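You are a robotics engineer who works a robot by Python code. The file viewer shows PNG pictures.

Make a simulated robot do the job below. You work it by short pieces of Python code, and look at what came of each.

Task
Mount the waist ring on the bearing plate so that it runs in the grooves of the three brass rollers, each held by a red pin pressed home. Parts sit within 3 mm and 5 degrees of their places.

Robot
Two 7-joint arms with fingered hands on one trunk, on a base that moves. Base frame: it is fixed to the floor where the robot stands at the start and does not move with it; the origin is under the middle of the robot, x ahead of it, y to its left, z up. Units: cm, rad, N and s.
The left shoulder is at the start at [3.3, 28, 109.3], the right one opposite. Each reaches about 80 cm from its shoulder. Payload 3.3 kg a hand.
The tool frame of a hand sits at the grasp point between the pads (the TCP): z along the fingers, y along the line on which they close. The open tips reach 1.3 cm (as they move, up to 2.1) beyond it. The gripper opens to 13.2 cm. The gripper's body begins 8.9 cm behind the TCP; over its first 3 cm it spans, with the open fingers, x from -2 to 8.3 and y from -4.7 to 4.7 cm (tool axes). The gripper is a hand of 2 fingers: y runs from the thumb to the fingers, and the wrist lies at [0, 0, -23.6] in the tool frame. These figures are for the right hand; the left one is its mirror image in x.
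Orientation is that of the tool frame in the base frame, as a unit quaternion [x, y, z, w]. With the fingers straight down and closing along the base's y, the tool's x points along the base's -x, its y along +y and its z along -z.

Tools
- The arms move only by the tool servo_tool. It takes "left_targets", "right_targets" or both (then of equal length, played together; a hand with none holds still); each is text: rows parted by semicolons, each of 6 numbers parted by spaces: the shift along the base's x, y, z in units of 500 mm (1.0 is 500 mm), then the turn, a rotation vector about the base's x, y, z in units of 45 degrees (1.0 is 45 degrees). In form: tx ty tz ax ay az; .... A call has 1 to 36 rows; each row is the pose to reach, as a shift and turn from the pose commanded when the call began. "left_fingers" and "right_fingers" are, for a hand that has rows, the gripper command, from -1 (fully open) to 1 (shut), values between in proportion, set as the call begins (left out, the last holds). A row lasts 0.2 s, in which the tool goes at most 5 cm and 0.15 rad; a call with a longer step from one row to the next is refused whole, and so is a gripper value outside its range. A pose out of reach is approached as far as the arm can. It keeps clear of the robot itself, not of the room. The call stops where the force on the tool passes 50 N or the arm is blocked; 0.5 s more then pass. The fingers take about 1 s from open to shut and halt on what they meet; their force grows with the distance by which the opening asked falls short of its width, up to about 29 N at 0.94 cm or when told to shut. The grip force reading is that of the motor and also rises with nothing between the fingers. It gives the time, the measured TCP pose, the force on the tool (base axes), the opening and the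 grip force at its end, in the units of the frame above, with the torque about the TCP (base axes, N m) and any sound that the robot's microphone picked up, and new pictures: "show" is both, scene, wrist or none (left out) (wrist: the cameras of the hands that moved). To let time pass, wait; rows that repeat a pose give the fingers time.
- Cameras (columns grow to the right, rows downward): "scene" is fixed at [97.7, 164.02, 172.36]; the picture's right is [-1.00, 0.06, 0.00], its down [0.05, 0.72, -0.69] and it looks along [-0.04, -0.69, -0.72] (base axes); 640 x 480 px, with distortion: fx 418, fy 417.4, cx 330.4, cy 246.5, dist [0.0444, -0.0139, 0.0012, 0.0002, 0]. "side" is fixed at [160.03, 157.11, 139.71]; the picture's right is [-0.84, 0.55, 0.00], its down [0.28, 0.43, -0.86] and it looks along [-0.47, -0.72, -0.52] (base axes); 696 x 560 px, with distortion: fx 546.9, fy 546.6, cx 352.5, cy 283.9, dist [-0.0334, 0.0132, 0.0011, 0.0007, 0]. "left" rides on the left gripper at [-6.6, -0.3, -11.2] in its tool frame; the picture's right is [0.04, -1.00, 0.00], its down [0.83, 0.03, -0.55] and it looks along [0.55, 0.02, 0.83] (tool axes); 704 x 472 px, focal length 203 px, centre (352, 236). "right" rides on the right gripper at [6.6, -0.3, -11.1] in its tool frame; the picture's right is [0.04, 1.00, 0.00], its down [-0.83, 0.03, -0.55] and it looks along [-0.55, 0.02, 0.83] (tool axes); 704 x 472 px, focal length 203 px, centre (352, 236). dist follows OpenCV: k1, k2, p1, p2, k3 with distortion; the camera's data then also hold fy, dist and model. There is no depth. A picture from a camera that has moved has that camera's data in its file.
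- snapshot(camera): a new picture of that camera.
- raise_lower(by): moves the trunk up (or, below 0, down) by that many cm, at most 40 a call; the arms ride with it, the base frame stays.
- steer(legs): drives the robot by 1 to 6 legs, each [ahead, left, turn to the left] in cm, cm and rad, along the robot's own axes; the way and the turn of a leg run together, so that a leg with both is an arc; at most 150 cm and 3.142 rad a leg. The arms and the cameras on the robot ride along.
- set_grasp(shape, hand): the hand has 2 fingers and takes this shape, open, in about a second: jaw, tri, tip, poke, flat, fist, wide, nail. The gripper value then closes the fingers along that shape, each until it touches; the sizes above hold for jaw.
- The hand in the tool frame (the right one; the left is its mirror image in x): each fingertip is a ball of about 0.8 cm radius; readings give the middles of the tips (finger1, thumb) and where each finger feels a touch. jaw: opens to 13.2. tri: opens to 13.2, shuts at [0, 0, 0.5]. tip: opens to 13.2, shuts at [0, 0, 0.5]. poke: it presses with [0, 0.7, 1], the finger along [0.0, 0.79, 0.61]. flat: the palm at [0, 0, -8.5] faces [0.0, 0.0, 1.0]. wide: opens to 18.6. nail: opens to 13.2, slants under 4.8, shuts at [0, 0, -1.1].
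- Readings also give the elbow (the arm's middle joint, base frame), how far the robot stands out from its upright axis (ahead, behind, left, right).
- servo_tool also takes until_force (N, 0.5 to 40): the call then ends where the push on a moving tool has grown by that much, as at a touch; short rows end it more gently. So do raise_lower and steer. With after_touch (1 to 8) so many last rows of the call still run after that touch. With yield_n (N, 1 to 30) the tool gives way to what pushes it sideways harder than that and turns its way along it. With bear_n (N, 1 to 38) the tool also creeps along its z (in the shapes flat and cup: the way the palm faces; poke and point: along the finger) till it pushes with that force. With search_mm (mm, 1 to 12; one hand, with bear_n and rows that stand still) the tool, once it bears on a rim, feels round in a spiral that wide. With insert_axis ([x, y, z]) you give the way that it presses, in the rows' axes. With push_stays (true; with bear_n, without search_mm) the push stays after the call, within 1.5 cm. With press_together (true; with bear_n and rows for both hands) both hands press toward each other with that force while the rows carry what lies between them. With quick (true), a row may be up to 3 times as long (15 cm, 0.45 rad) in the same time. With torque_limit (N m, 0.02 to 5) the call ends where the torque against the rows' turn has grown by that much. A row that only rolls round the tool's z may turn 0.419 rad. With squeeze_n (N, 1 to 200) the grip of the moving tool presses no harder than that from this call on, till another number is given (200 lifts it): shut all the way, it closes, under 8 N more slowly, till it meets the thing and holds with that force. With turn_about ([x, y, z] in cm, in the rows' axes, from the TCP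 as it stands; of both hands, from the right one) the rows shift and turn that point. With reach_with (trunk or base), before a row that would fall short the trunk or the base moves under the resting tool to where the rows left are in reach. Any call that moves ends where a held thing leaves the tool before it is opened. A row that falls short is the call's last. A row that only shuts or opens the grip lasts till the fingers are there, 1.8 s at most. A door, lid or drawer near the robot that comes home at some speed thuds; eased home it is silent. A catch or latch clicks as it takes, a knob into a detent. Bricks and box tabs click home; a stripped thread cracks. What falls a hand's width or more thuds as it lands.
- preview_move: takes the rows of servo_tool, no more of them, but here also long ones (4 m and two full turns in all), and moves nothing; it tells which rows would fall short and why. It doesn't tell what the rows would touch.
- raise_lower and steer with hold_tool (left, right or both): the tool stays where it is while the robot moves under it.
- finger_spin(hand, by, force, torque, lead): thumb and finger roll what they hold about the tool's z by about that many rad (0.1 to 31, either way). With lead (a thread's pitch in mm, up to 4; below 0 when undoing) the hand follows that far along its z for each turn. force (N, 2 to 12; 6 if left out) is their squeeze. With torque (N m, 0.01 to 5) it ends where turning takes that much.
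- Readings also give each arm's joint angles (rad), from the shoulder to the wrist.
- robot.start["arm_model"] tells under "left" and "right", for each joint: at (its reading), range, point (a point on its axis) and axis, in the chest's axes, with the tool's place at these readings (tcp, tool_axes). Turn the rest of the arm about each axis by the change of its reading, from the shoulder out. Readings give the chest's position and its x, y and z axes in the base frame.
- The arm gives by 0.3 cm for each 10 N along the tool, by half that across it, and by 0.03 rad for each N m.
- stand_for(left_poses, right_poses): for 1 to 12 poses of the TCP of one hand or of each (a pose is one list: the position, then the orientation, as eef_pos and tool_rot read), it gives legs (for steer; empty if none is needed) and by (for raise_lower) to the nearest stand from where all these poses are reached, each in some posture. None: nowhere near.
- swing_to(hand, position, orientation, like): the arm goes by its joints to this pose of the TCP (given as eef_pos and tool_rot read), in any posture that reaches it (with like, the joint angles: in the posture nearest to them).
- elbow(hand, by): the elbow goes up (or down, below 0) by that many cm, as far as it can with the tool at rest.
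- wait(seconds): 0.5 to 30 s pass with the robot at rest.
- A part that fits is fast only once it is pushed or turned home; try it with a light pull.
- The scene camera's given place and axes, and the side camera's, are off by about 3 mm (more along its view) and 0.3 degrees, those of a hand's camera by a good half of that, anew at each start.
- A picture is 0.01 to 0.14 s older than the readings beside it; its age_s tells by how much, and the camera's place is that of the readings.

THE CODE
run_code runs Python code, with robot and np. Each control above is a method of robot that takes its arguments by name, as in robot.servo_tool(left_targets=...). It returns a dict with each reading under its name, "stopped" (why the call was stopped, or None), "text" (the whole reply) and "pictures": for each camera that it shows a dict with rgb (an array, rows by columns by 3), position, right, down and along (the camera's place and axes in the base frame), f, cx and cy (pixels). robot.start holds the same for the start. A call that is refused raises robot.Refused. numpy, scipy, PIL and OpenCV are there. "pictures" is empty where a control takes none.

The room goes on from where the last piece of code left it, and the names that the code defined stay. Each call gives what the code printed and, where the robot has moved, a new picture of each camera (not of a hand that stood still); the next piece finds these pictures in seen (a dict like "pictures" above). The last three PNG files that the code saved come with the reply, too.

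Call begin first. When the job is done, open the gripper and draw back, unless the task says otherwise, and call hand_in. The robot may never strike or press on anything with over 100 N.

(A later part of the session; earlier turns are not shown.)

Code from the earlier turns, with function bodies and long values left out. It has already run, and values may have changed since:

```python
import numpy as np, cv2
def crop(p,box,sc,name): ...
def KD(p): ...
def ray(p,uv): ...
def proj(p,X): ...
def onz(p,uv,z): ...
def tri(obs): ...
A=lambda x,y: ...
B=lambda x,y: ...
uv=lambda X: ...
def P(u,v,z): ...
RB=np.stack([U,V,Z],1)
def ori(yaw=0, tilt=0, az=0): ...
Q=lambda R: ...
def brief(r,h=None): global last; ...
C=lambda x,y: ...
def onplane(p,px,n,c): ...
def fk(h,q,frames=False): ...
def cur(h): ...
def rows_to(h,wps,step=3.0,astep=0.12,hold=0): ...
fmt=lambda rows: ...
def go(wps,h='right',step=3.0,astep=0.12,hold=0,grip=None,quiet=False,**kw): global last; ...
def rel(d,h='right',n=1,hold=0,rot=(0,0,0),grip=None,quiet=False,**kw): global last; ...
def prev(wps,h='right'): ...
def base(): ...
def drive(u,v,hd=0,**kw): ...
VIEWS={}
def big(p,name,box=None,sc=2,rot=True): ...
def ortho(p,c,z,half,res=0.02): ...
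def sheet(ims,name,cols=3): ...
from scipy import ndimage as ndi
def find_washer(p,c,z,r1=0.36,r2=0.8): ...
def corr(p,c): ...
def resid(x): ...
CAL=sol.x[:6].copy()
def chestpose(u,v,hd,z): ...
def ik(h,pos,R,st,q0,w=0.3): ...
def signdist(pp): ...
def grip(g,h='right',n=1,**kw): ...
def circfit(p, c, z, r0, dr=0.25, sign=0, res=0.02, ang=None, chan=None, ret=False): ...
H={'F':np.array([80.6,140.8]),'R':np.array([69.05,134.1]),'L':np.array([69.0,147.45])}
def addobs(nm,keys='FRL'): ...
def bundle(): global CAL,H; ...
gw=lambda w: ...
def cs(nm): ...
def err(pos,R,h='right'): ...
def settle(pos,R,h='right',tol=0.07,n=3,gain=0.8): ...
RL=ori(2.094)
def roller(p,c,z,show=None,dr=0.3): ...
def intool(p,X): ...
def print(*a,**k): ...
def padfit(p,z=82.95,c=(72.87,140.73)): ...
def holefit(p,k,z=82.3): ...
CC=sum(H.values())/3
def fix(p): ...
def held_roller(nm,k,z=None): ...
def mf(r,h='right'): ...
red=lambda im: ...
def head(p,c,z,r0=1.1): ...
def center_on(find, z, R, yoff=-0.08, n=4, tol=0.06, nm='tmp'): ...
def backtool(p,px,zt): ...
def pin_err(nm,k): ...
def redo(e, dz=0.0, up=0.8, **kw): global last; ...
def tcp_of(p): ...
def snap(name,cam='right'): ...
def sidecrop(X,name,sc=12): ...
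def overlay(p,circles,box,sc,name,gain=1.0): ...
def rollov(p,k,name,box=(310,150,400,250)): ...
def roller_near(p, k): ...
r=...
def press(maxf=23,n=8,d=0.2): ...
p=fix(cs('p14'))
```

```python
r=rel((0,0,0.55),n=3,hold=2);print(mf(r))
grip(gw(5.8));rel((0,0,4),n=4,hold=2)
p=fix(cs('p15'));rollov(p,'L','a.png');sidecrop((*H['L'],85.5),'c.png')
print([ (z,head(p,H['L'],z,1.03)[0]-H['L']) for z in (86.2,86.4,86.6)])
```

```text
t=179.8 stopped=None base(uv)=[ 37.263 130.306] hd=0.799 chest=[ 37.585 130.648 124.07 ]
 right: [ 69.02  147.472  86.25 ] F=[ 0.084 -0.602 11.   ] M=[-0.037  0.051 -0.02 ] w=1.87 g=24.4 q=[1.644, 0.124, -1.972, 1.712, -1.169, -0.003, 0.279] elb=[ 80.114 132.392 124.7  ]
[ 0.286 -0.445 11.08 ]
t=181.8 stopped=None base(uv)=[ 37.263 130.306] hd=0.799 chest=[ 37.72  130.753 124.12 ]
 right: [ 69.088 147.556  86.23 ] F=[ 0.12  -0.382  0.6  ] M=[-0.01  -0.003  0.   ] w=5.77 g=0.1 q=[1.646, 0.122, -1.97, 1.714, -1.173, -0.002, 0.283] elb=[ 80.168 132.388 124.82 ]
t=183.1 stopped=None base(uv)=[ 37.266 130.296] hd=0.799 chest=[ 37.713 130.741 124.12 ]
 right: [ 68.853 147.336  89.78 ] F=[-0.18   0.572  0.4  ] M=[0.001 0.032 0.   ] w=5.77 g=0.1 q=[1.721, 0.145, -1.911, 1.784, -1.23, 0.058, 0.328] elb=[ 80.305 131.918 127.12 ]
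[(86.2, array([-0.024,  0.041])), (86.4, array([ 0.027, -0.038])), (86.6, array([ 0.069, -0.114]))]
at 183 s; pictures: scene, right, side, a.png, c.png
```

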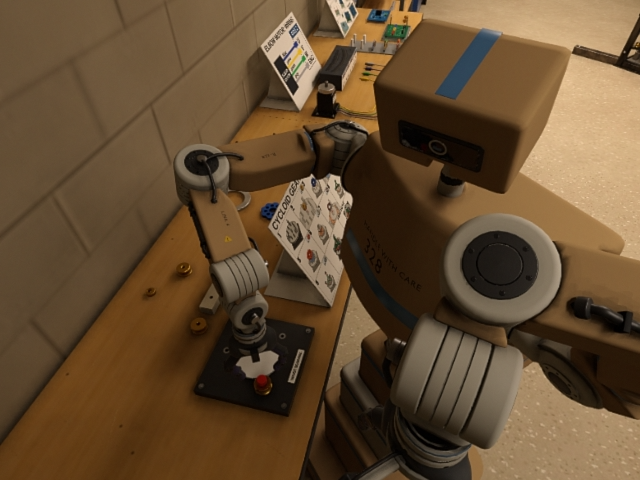

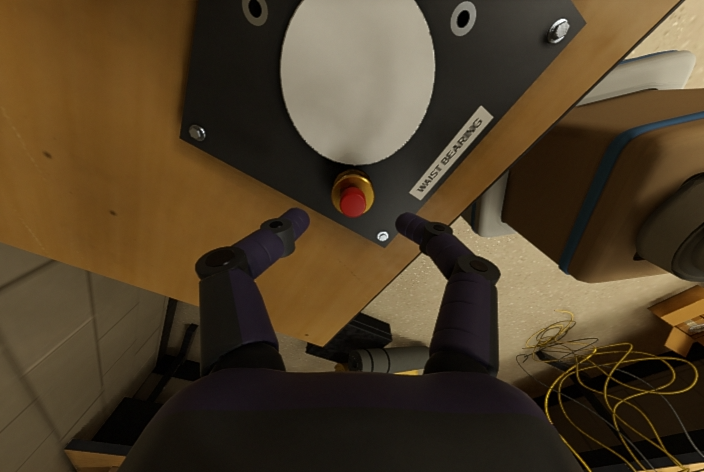

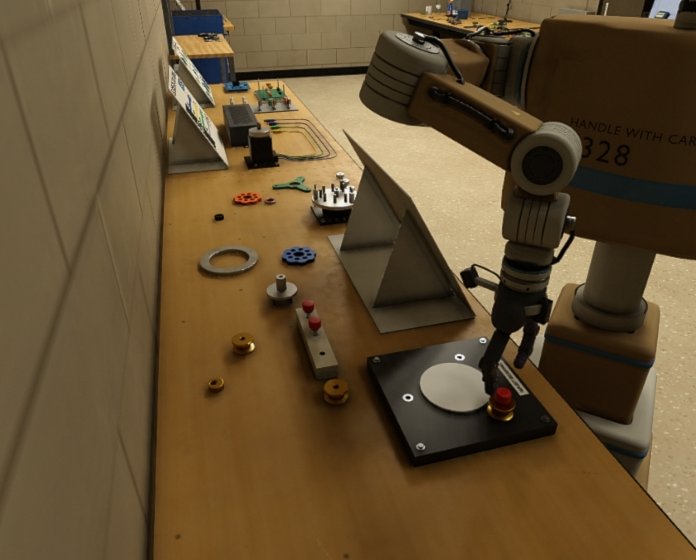

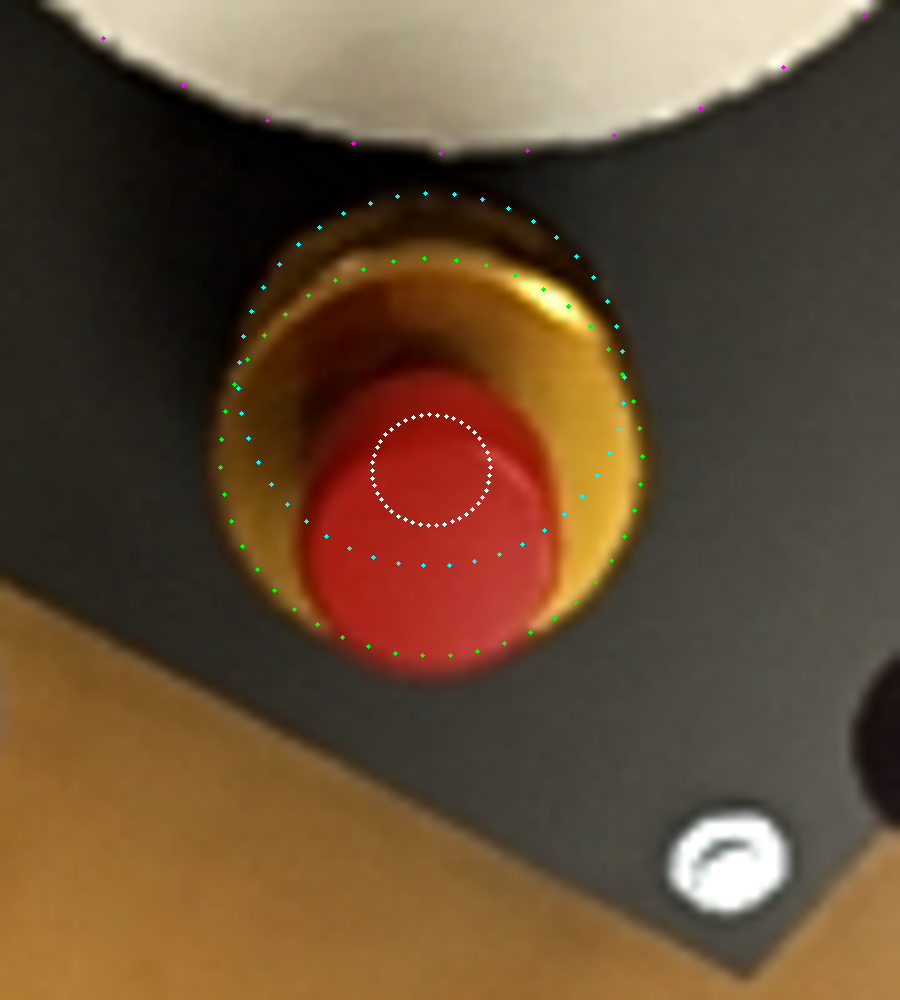

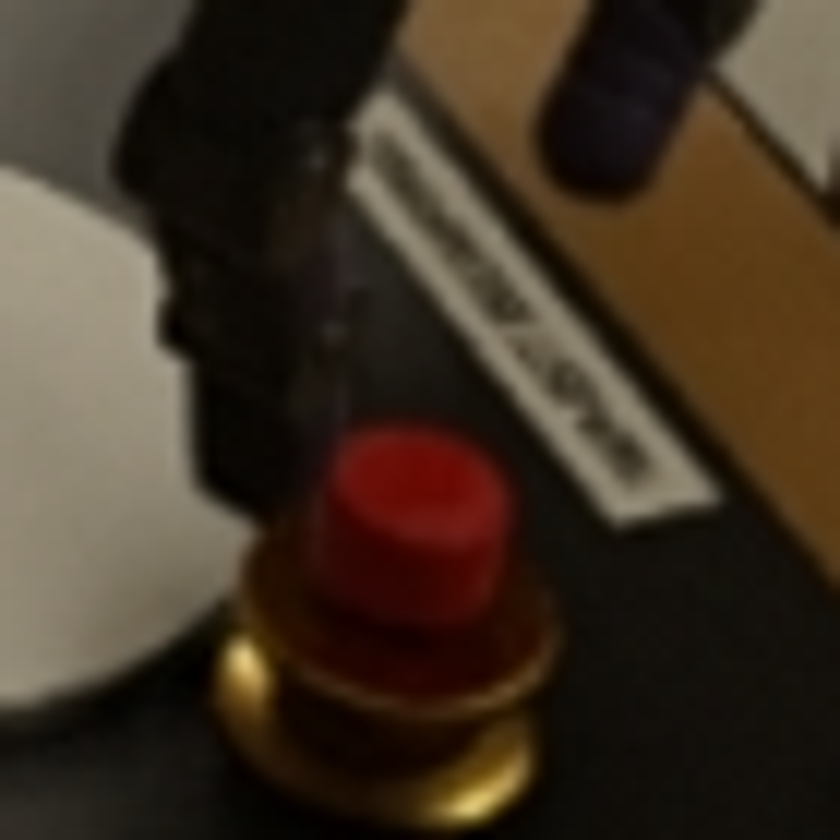

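```python
def center_on(find,z,R,xoff=-0.05,yoff=-0.05,n=3,tol=0.11,nm='tmp'):
    for i in range(n):
        p=cs(nm);c=find(p);t,Rm=p['tcp'];mid=t+(RB.T@Rm)@np.array([xoff,yoff,0.5])
        e=np.r_[c[:2]-mid[:2],z-t[2]];et=(RB.T@Rm).T@e;print('centre err (tool)',et,'at',c)
        if np.abs(et[:2]).max()<tol and abs(e[2])<0.15 or i==n-1:break
        redo(0.75*e[:2],dz=0.6*e[2],up=0.6)
    return p,c
def rollc(p,c,z=82.42):
    a,b=roller(p,c,z);return (a[0]+b[0])/2
go([((72,146,92),RL),((90.7,135.5,90),RL),((90.7,135.5,85.5),RL)],hold=2)
p=cs('b1');c=rollc(p,(90.7,135.5));print(c)
go([((*c,81.85),RL)],step=0.8,hold=2,until_force=4)
p,c=center_on(lambda p:rollc(p,c),81.85,RL)
big(p,'a.png',(270,150,440,290),6)
```

```text
t=186.2 stopped=None base(uv)=[ 37.266 130.296] hd=0.799 chest=[ 37.848 130.678 124.07 ]
 right: [ 90.787 135.521  85.27 ] F=[ 0.935  1.027 -0.1  ] M=[ 0.022 -0.035  0.02 ] w=5.77 g=0.0 q=[1.723, 0.686, -2.189, 1.562, -1.037, 0.11, -0.424] elb=[ 87.449 117.537 125.84 ]
[ 90.774 135.36 ]
t=188.1 stopped=None base(uv)=[ 37.266 130.296] hd=0.799 chest=[ 37.858 130.681 124.07 ]
 right: [ 91.016 135.426  82.18 ] F=[-0.526  0.673 -0.5  ] M=[ 0.028 -0.023  0.02 ] w=5.77 g=0.0 q=[1.637, 0.661, -2.197, 1.492, -0.976, 0.084, -0.456] elb=[ 87.383 118.48  123.79 ]
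centre err (tool) [-0.175  0.295  0.241] at [ 90.605 135.497]
centre err (tool) [-0.07   0.093  0.03 ] at [ 90.612 135.499]
at 190 s; pictures: scene, right, side, a.png
```

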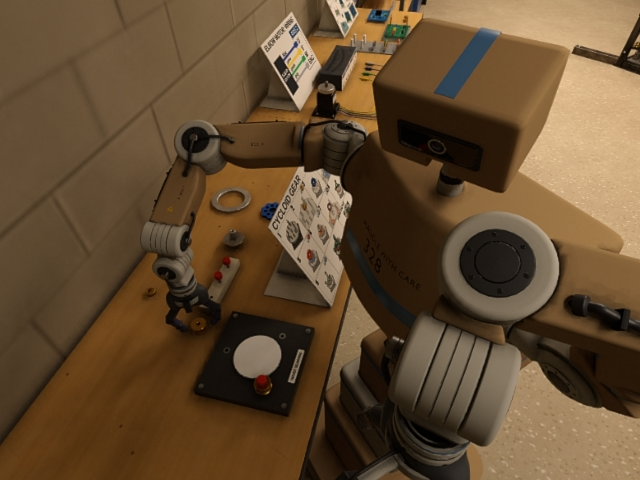

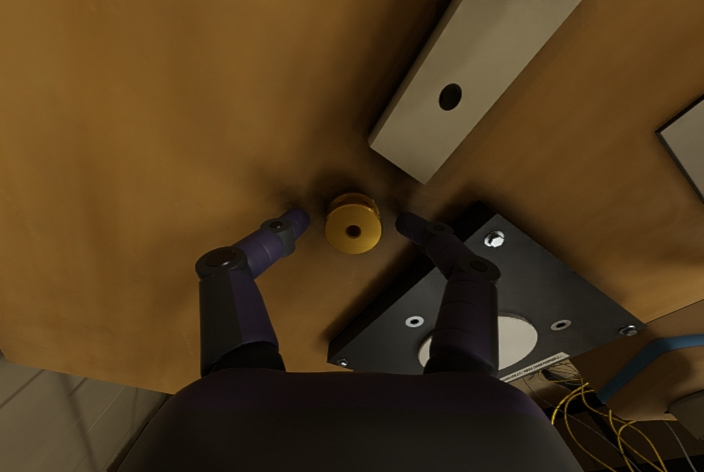

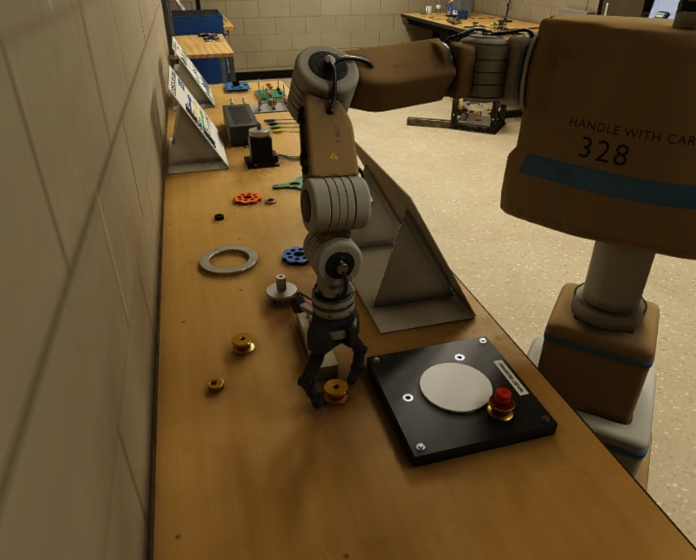

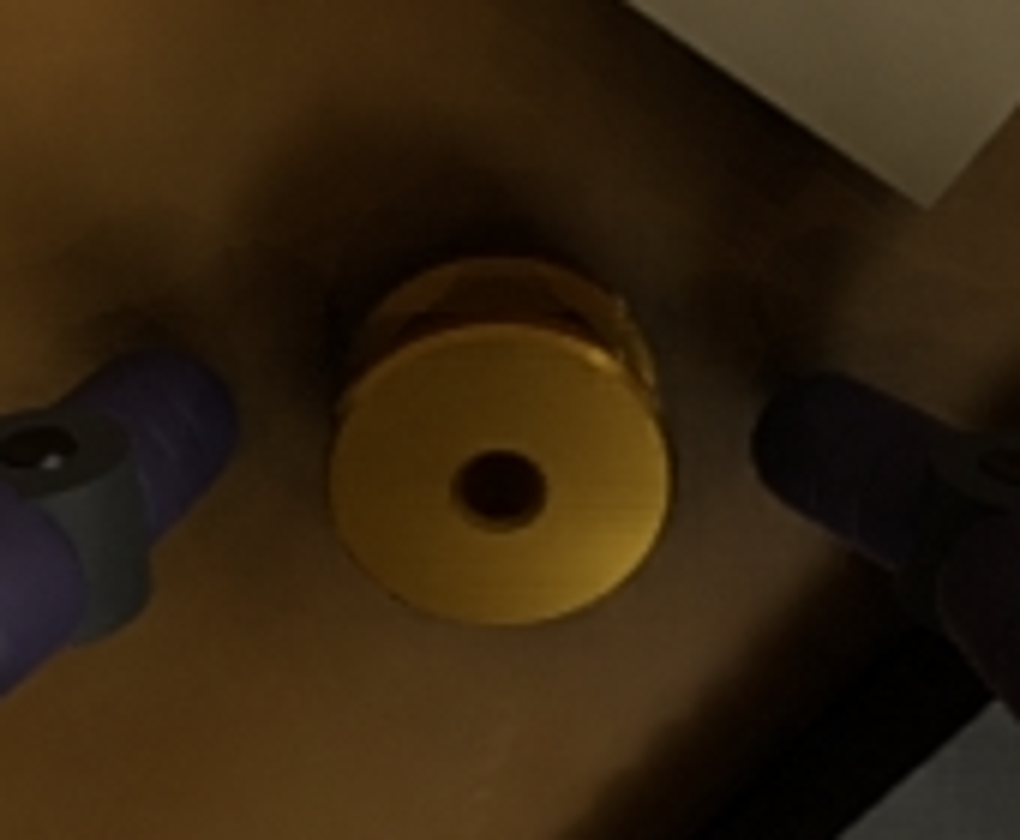

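```python
r=grip(1,squeeze_n=14);print(r['right_fingertips'])
p=cs('b3');c=rollc(p,c);off=intool(p,np.r_[c,82.42]);print(off)
r=rel((0,0,7),n=6,hold=2);print(mf(r))
p=cs('b4');big(p,'a.png',(270,150,440,290),6)
RR=ori(4.189)
tgt=np.r_[H['R'],84.5]-(RB.T@RR)@off;print(tgt)
prev([((82,139,89),ori(3.1)),((tgt[0],tgt[1],89),RR),((tgt[0],tgt[1],83.8),RR)])
```

```text
t=192.3 stopped=None base(uv)=[ 37.266 130.296] hd=0.799 chest=[ 37.874 130.697 124.07 ]
 right: [ 90.674 135.413  81.89 ] F=[-0.37   0.513  0.7  ] M=[ 0.066 -0.011  0.04 ] w=2.79 g=13.8 q=[1.632, 0.661, -2.192, 1.501, -0.977, 0.075, -0.447] elb=[ 87.438 118.707 123.69 ]
[[0.01, 2.05, 0.52], [0.01, -1.85, 0.48]]
[-0.334  0.255 -0.531]
t=193.9 stopped=None base(uv)=[ 37.266 130.296] hd=0.799 chest=[ 37.87  130.675 124.07 ]
 right: [ 90.566 135.358  88.99 ] F=[ 1.033 -0.619 -1.8  ] M=[ 0.022 -0.035  0.   ] w=2.77 g=14.1 q=[1.805, 0.723, -2.14, 1.634, -1.134, 0.136, -0.403] elb=[ 87.513 116.498 127.67 ]
[-0.43   0.001 -1.63 ]
[ 68.913 134.339  83.969]
every row is in reach
right fingertips at the last pose, as now bent (base frame): [[107.5, 106.0, 83.2], [104.7, 108.9, 83.3]]
at 194 s; pictures: scene, right, side, a.png
```

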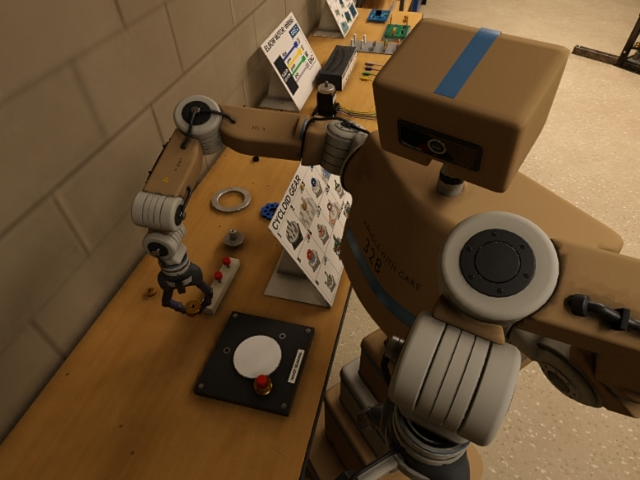

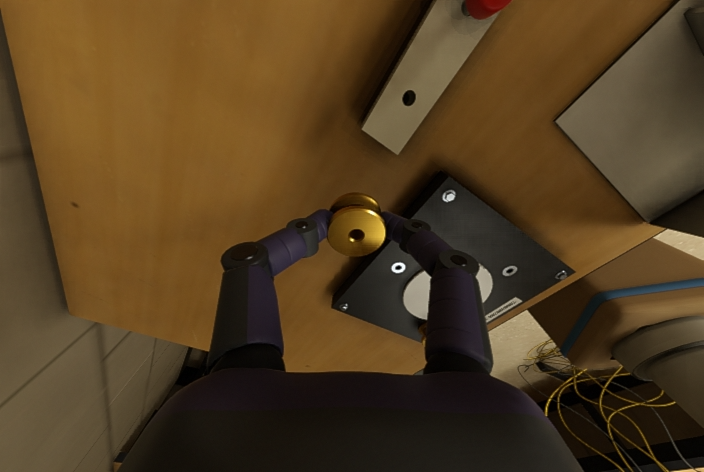

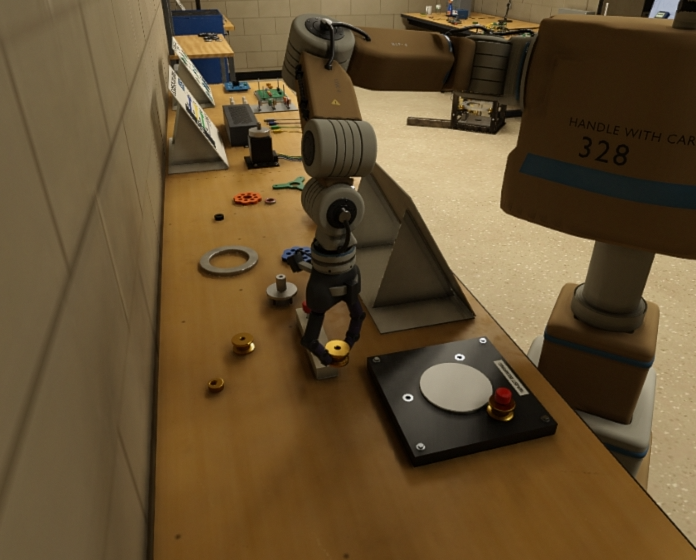

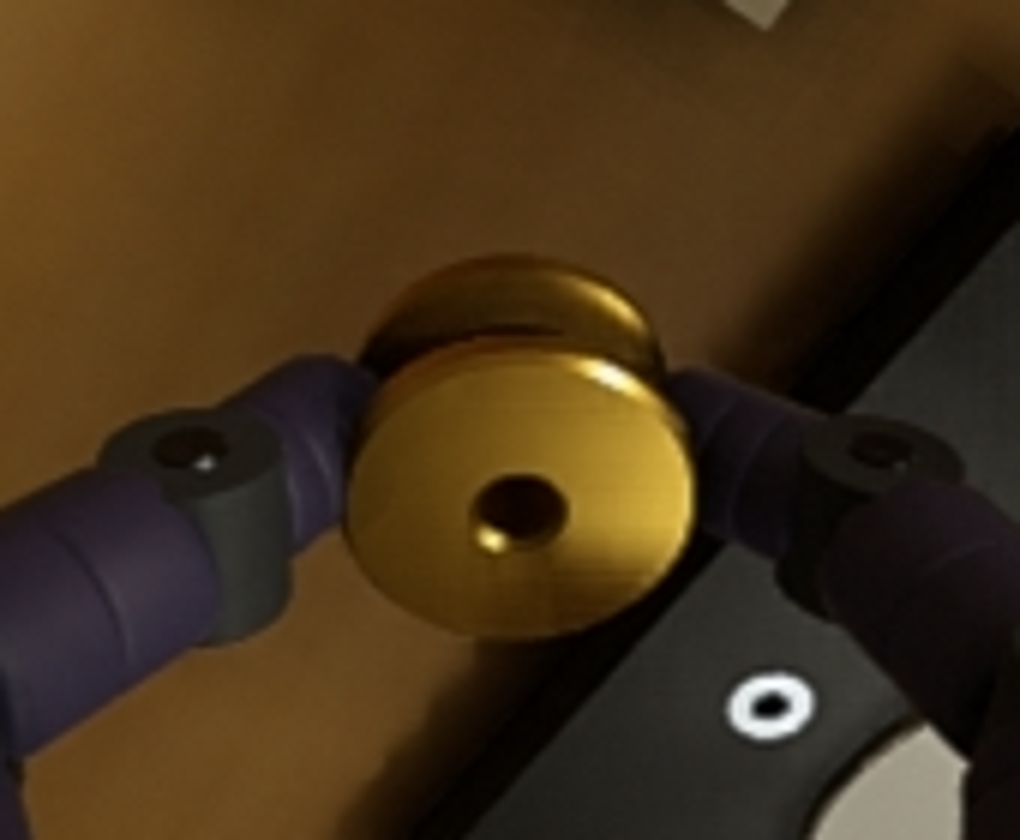

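```python
go([((82,139,89),ori(3.1)),((tgt[0],tgt[1],88.5),RR)],hold=2,astep=0.12)
go([((tgt[0],tgt[1],84.45),RR)],step=0.8,hold=2,until_force=4)
def align_roller(k,bias=0.04,n=4,tol=0.07):
    out=(H[k]-CC)/np.linalg.norm(H[k]-CC)
    for i in range(n):
        p,e=held_roller('al',k);e=e-bias*out
        if np.linalg.norm(e)<tol or i==n-1:break
        redo(-0.7*e,up=0.5)
    return p,e
p,e=align_roller('R');rollov(p,'R','a.png',(310,170,400,270))
```

```text
t=199.0 stopped=None base(uv)=[ 37.266 130.296] hd=0.799 chest=[ 37.77  130.727 124.14 ]
 right: [ 69.027 134.426  88.39 ] F=[ 0.245 -0.447 -1.5  ] M=[0.029 0.009 0.03 ] w=2.76 g=13.8 q=[1.81, 0.372, -2.142, 2.337, -1.07, -0.175, -1.529] elb=[ 84.176 126.163 128.78 ]
t=201.2 stopped=None base(uv)=[ 37.266 130.296] hd=0.799 chest=[ 37.767 130.737 124.14 ]
 right: [ 68.809 134.252  84.42 ] F=[-0.06   0.191 -1.1  ] M=[0.016 0.016 0.02 ] w=2.76 g=14.0 q=[1.686, 0.353, -2.19, 2.257, -1.044, -0.284, -1.593] elb=[ 84.262 126.556 125.74 ]
al fix [-0.087  0.094 -0.004] 1.0 z 85.03 outer [-0.065 -0.096] 1.867 0.96 bore [-0.086 -0.193] 0.503 1.0
al fix [ 0.088 -0.01   0.064] 0.99 z 85.07 outer [0.029 0.008] 1.87 0.91 bore [ 0.014 -0.094] 0.503 1.0
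at 203 s; pictures: scene, right, side, a.png
```

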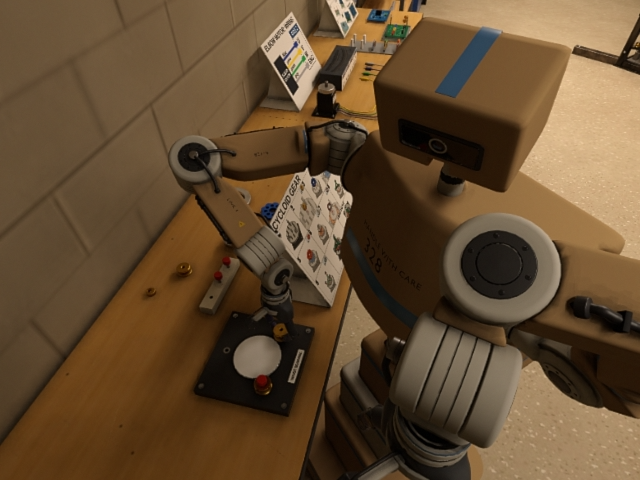

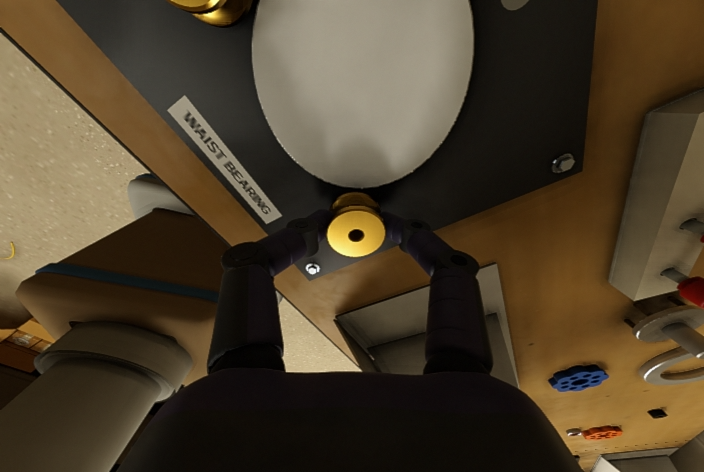

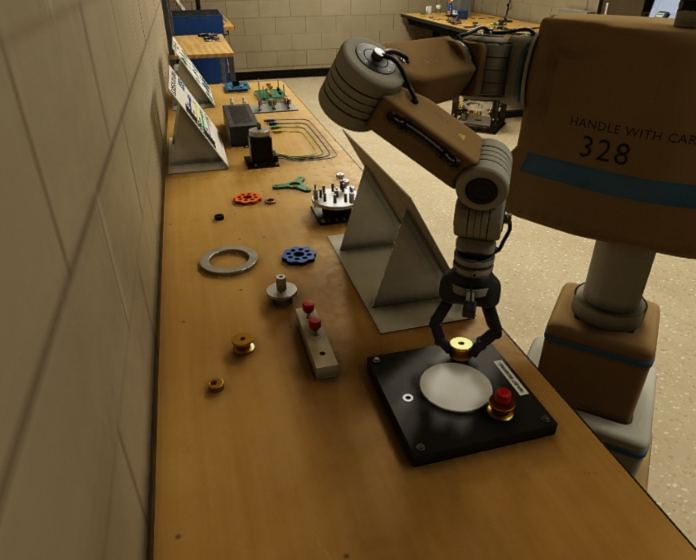

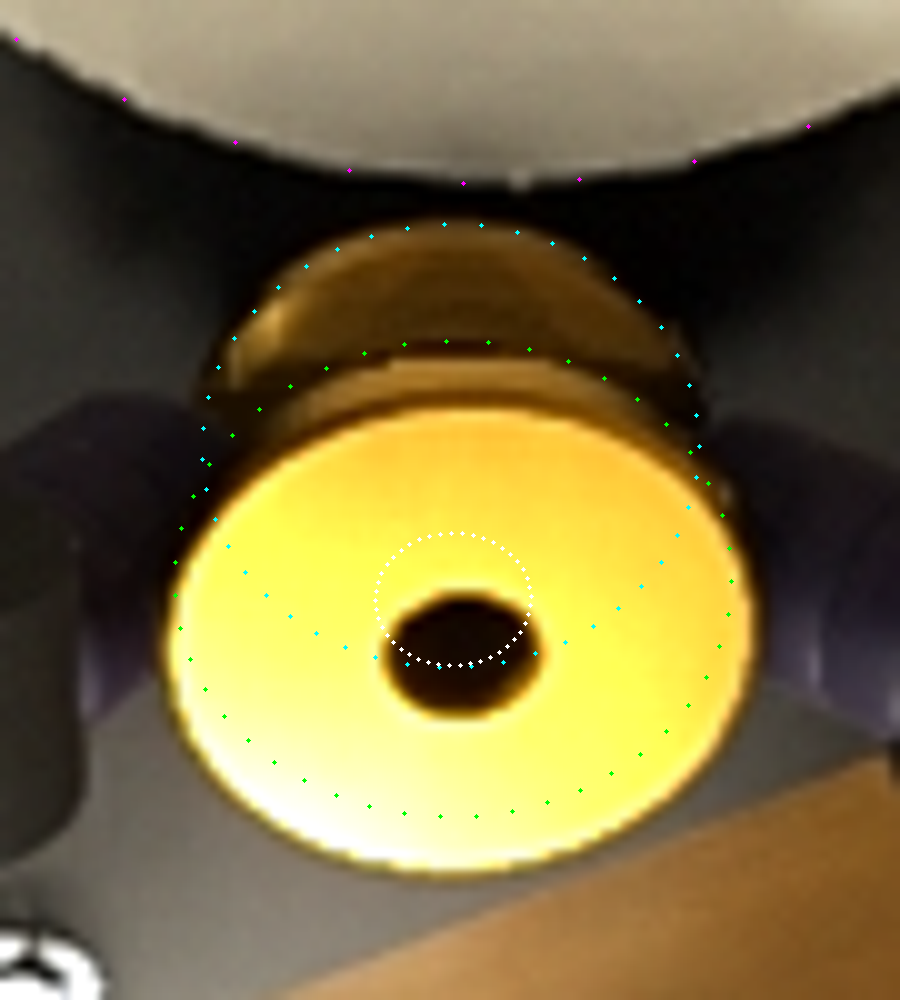

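```python
r=rel((0,0,-1.0),n=8,until_force=3)
r=rel((0,0,-0.2),n=2,hold=3);print(mf(r))
p,e=held_roller('b5','R',84.5);rollov(p,'R','a.png',(310,170,400,270));print(p['tcp'][0])
```

```text
t=204.6 stopped=stopped in row 7 (right hand): the force on the tool changed by as much as was asked; the commanded pose now lies on the row's line, as far along as the tool got base(uv)=[ 37.266 130.296] hd=0.799 chest=[ 37.77  130.727 124.14 ]
 right: [ 68.901 134.093  83.87 ] F=[ 0.543  0.275 -1.5  ] M=[-0.013  0.007  0.   ] w=2.77 g=14.5 q=[1.667, 0.354, -2.196, 2.243, -1.04, -0.298, -1.607] elb=[ 84.134 126.464 125.13 ]
t=205.7 stopped=None base(uv)=[ 37.266 130.296] hd=0.799 chest=[ 37.739 130.728 124.14 ]
 right: [ 68.906 134.377  83.86 ] F=[-0.499 -1.414  2.3  ] M=[-0.064 -0.031 -0.01 ] w=2.77 g=14.4 q=[1.663, 0.351, -2.196, 2.234, -1.04, -0.295, -1.613] elb=[ 84.138 126.853 124.71 ]
[-0.164 -0.345  2.2  ]
b5 fix [-0.     0.068  0.105] 0.98 z 84.5 outer [0.02  0.034] 1.853 1.0 bore [ 0.022 -0.002] 0.515 1.0
[ 68.935 134.283  83.852]
at 206 s; pictures: scene, right, side, a.png
```

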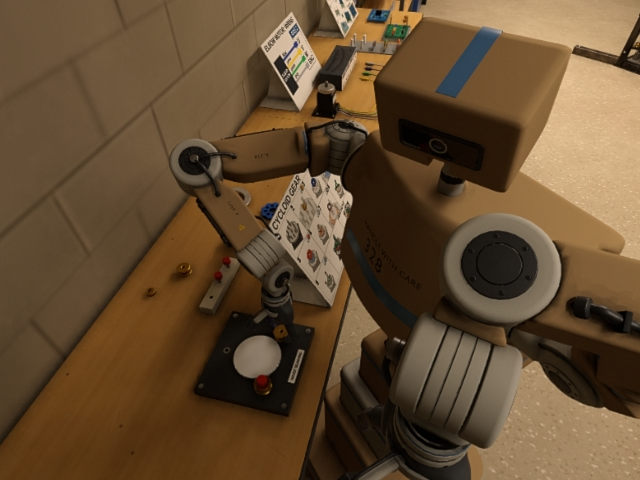

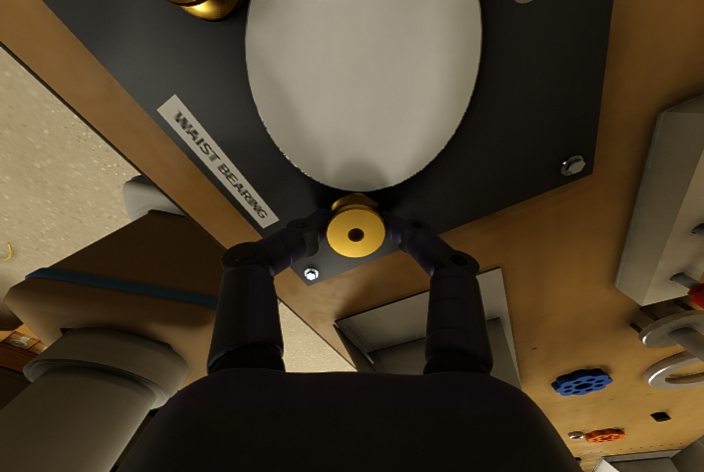

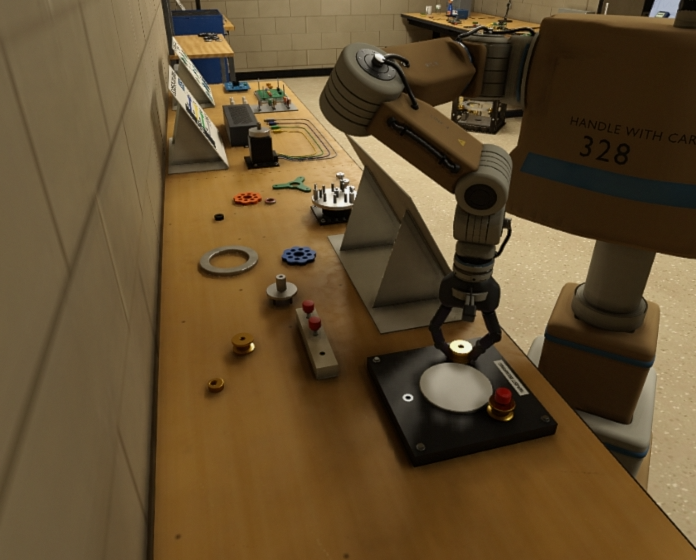

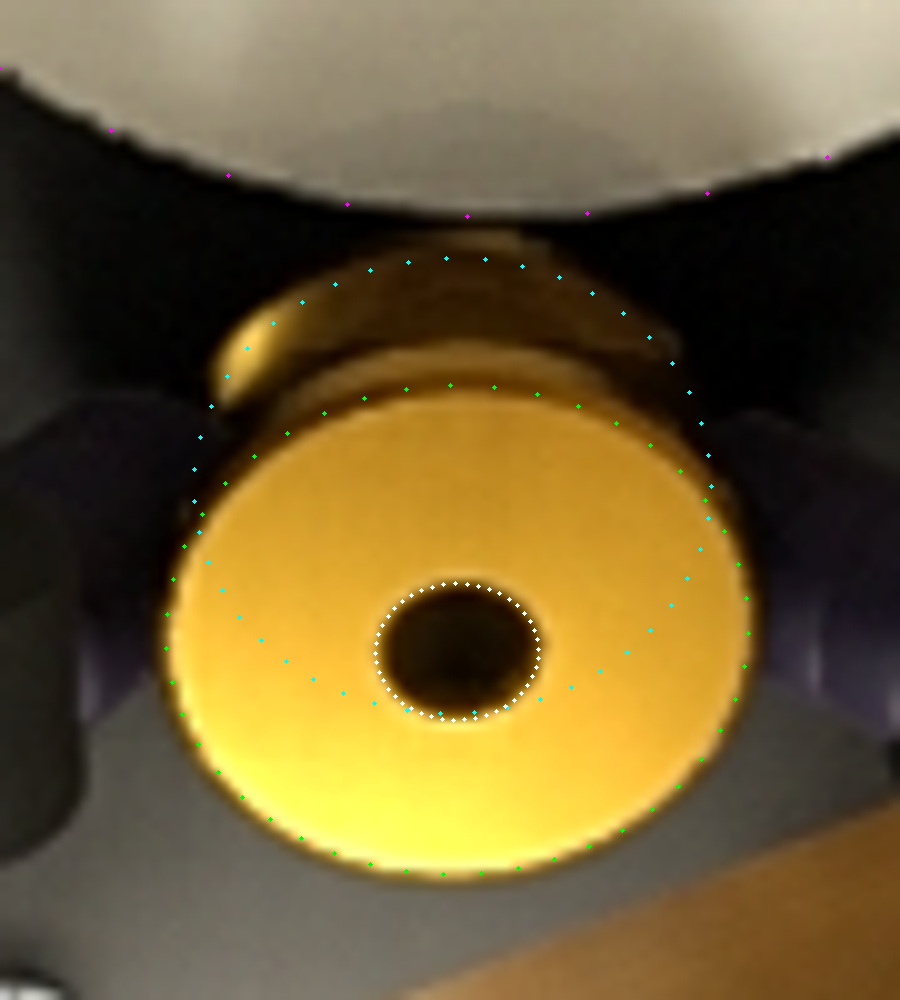

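```python
r=rel((-0.07,-0.11,-0.03),n=2,hold=3);print(mf(r))
p,e=held_roller('b5','R',84.5)
grip(gw(3.6));grip(gw(5.8));p,e=held_roller('b6','R',84.5);rollov(p,'R','a.png',(310,170,400,270))
```

```text
t=206.8 stopped=None base(uv)=[ 37.263 130.306] hd=0.799 chest=[ 37.736 130.737 124.14 ]
 right: [ 68.906 134.377  83.85 ] F=[0.572 0.18  3.1  ] M=[-0.099 -0.052 -0.01 ] w=2.78 g=13.6 q=[1.663, 0.351, -2.196, 2.234, -1.04, -0.295, -1.611] elb=[ 84.138 126.853 124.71 ]
[ 0.347 -0.038  3.18 ]
b5 fix [-0.004  0.068  0.107] 0.99 z 84.5 outer [0.018 0.036] 1.852 1.0 bore [0.017 0.002] 0.515 1.0
t=208.3 stopped=None base(uv)=[ 37.266 130.296] hd=0.799 chest=[ 37.758 130.734 124.14 ]
 right: [ 68.9   134.396  83.88 ] F=[-0.155  0.161  0.3  ] M=[ 0.003 -0.01   0.03 ] w=3.38 g=0.1 q=[1.663, 0.354, -2.194, 2.236, -1.04, -0.295, -1.613] elb=[ 84.037 126.507 124.75 ]
t=209.1 stopped=None base(uv)=[ 37.266 130.296] hd=0.799 chest=[ 37.758 130.734 124.14 ]
 right: [ 68.89  134.362  83.86 ] F=[0.161 0.155 0.3  ] M=[ 0.005 -0.051  0.01 ] w=5.78 g=0.0 q=[1.663, 0.354, -2.194, 2.236, -1.04, -0.297, -1.613] elb=[ 84.037 126.507 124.75 ]
b6 fix [0.034 0.134 0.127] 0.97 z 84.5 outer [0.01  0.031] 1.839 1.0 bore [0.011 0.031] 0.518 1.0
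at 209 s; pictures: scene, right, side, a.png
```

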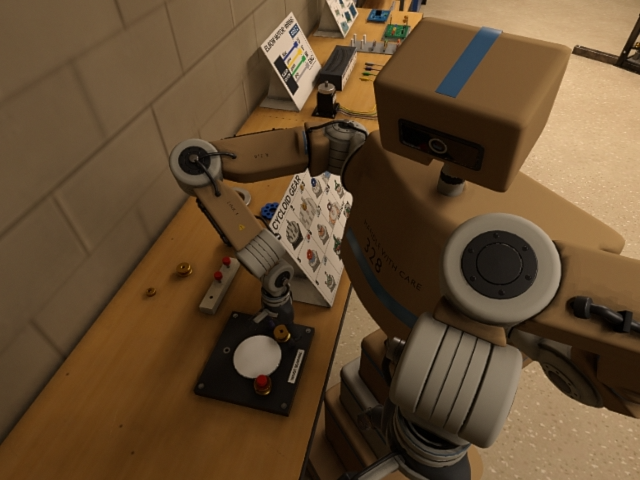

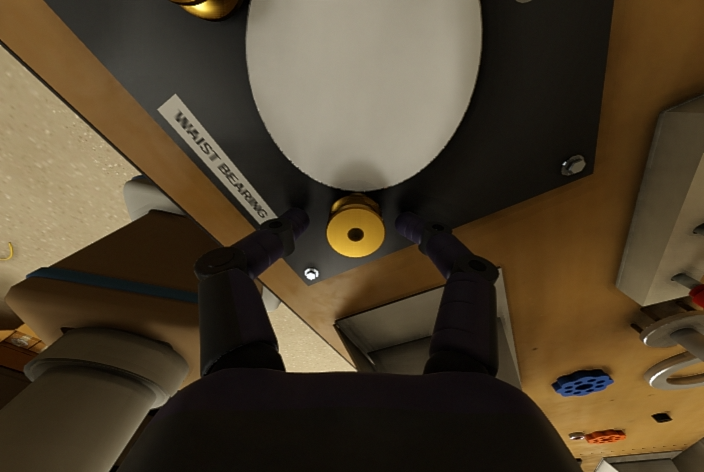

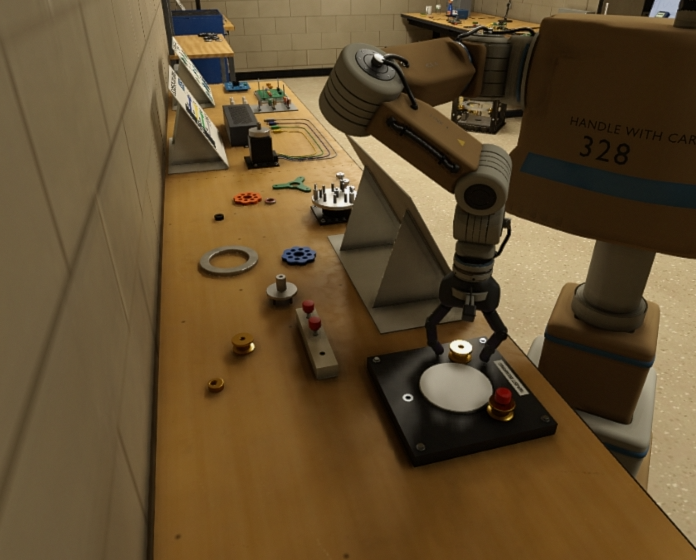

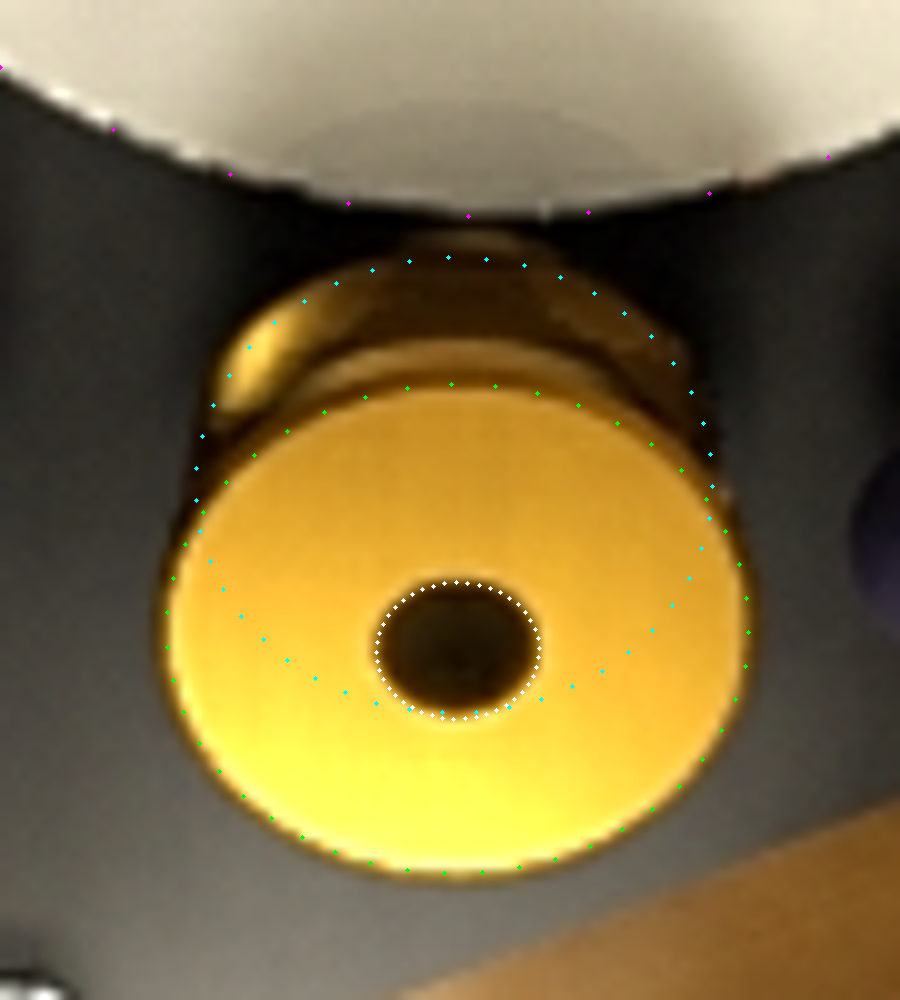

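```python
rel((0,0,4),n=5,hold=1,quiet=True)
go([((73,138,91),RR),((86,134,92),ori(3.1)),((90.95,121.6,91.5),RL),((90.95,121.6,88.5),RL)],hold=2,grip=gw(4.2))
p=cs('q1');c=head(p,(90.95,121.6),86.0,1.05);print(c);c=c[0]
go([((*c,85.8),RL)],step=0.8,hold=2,until_force=3)
p,c=center_on(lambda p:head(p,c,86.0,1.05)[0],85.8,RL,xoff=0.03,yoff=0.05)
big(p,'a.png',(270,150,440,290),6)
```

```text
t=216.0 stopped=None base(uv)=[ 37.266 130.296] hd=0.799 chest=[ 37.683 130.469 124.51 ]
 right: [ 90.812 121.516  88.64 ] F=[-0.357 -0.531  0.5  ] M=[ 0.013 -0.007  0.   ] w=4.28 g=0.1 q=[1.854, 1.189, -2.168, 1.916, -1.213, -0.019, -0.599] elb=[ 86.643 103.271 126.66 ]
(array([ 90.962, 121.577]), 1.0523758878649005, 1.0)
t=218.5 stopped=None base(uv)=[ 37.266 130.296] hd=0.799 chest=[ 37.782 130.521 123.96 ]
 right: [ 91.059 121.363  85.79 ] F=[-0.382 -0.12   0.   ] M=[-0.035  0.01   0.   ] w=4.28 g=0.0 q=[1.77, 1.175, -2.164, 1.876, -1.147, -0.061, -0.627] elb=[ 87.041 103.742 125.02 ]
centre err (tool) [-0.223  0.065  0.025] at [ 90.838 121.656]
centre err (tool) [ 0.128  0.051 -0.251] at [ 90.972 121.409]
centre err (tool) [ 0.108  0.094 -0.072] at [ 90.964 121.55 ]
at 222 s; pictures: scene, right, side, a.png
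```

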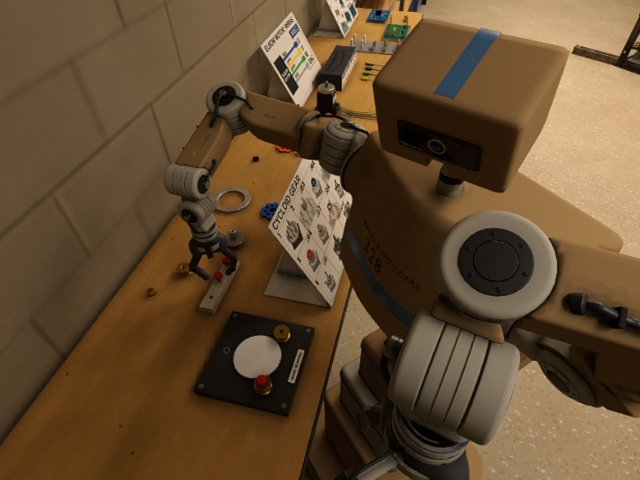

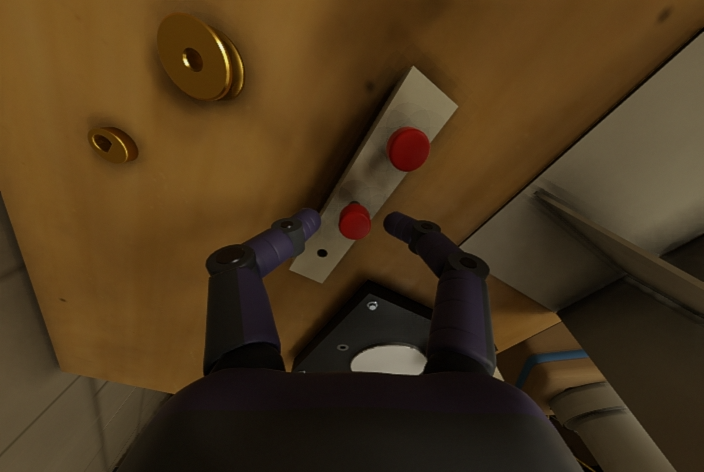

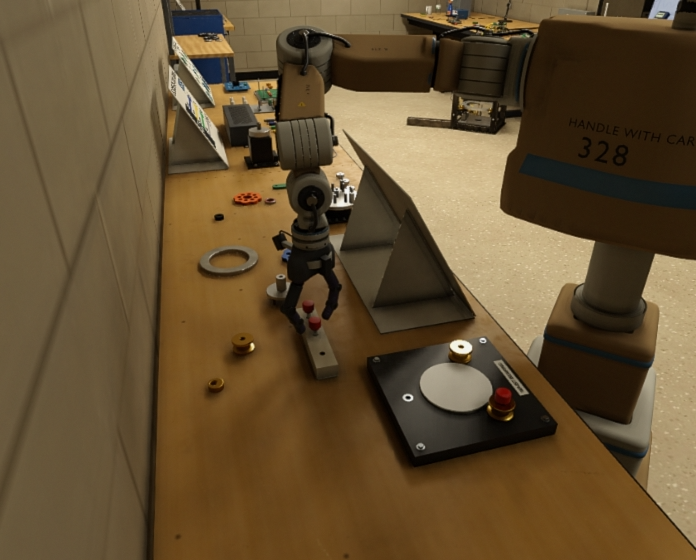

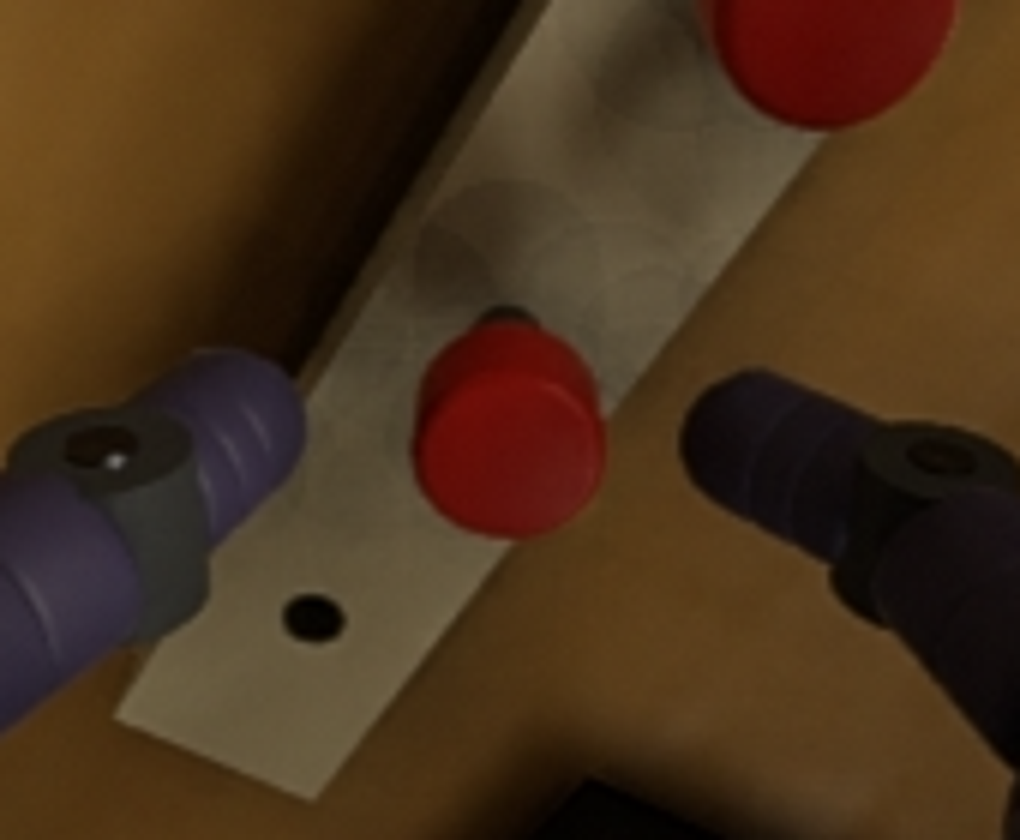

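```python
r=grip(1,squeeze_n=20);print(r['right_fingertips'],mf(r))
p=cs('q3');tz=p['tcp'][0][2];print('TCP z at grip',tz,cur('right')[0])
r=rel((0,0,4.4),n=10,hold=1,until_force=8)
go([((90.9,124,93.5),RL),((84,136,93.5),ori(3.1)),((74,142.5,92),RR)],hold=2)
p=cs('q5');big(p,'a.png',(320,160,390,250),12)
```

```text
t=223.4 stopped=None base(uv)=[ 37.266 130.296] hd=0.799 chest=[ 37.785 130.512 123.96 ]
 right: [ 90.968 121.754  86.01 ] F=[-0.079  0.919  0.7  ] M=[ 0.019  0.006 -0.03 ] w=1.88 g=8.8 q=[1.768, 1.171, -2.154, 1.878, -1.154, -0.059, -0.62] elb=[ 87.066 103.76  124.96 ]
[[-0.12, 1.59, 0.4], [-0.01, -1.66, 0.44]] [ 0.155 -0.192  0.05 ]
TCP z at grip 85.72782559691306 [ 90.968 121.754  86.01 ]
t=225.8 stopped=None base(uv)=[ 37.266 130.296] hd=0.799 chest=[ 37.782 130.521 123.96 ]
 right: [ 90.887 121.676  90.28 ] F=[ 0.632 -0.011  0.1  ] M=[-0.01  -0.003  0.   ] w=1.88 g=8.7 q=[1.881, 1.206, -2.098, 1.943, -1.3, 0.003, -0.585] elb=[ 86.48  102.622 126.52 ]
t=231.6 stopped=None base(uv)=[ 37.263 130.306] hd=0.799 chest=[ 37.796 130.578 124.33 ]
 right: [ 74.097 142.347  91.79 ] F=[ 0.316 -0.006 -0.3  ] M=[-0.022  0.004  0.02 ] w=1.88 g=8.8 q=[1.857, 0.354, -2.04, 1.96, -1.133, 0.099, -1.827] elb=[ 83.795 126.242 130.63 ]
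at 232 s; pictures: scene, right, side, a.png
```

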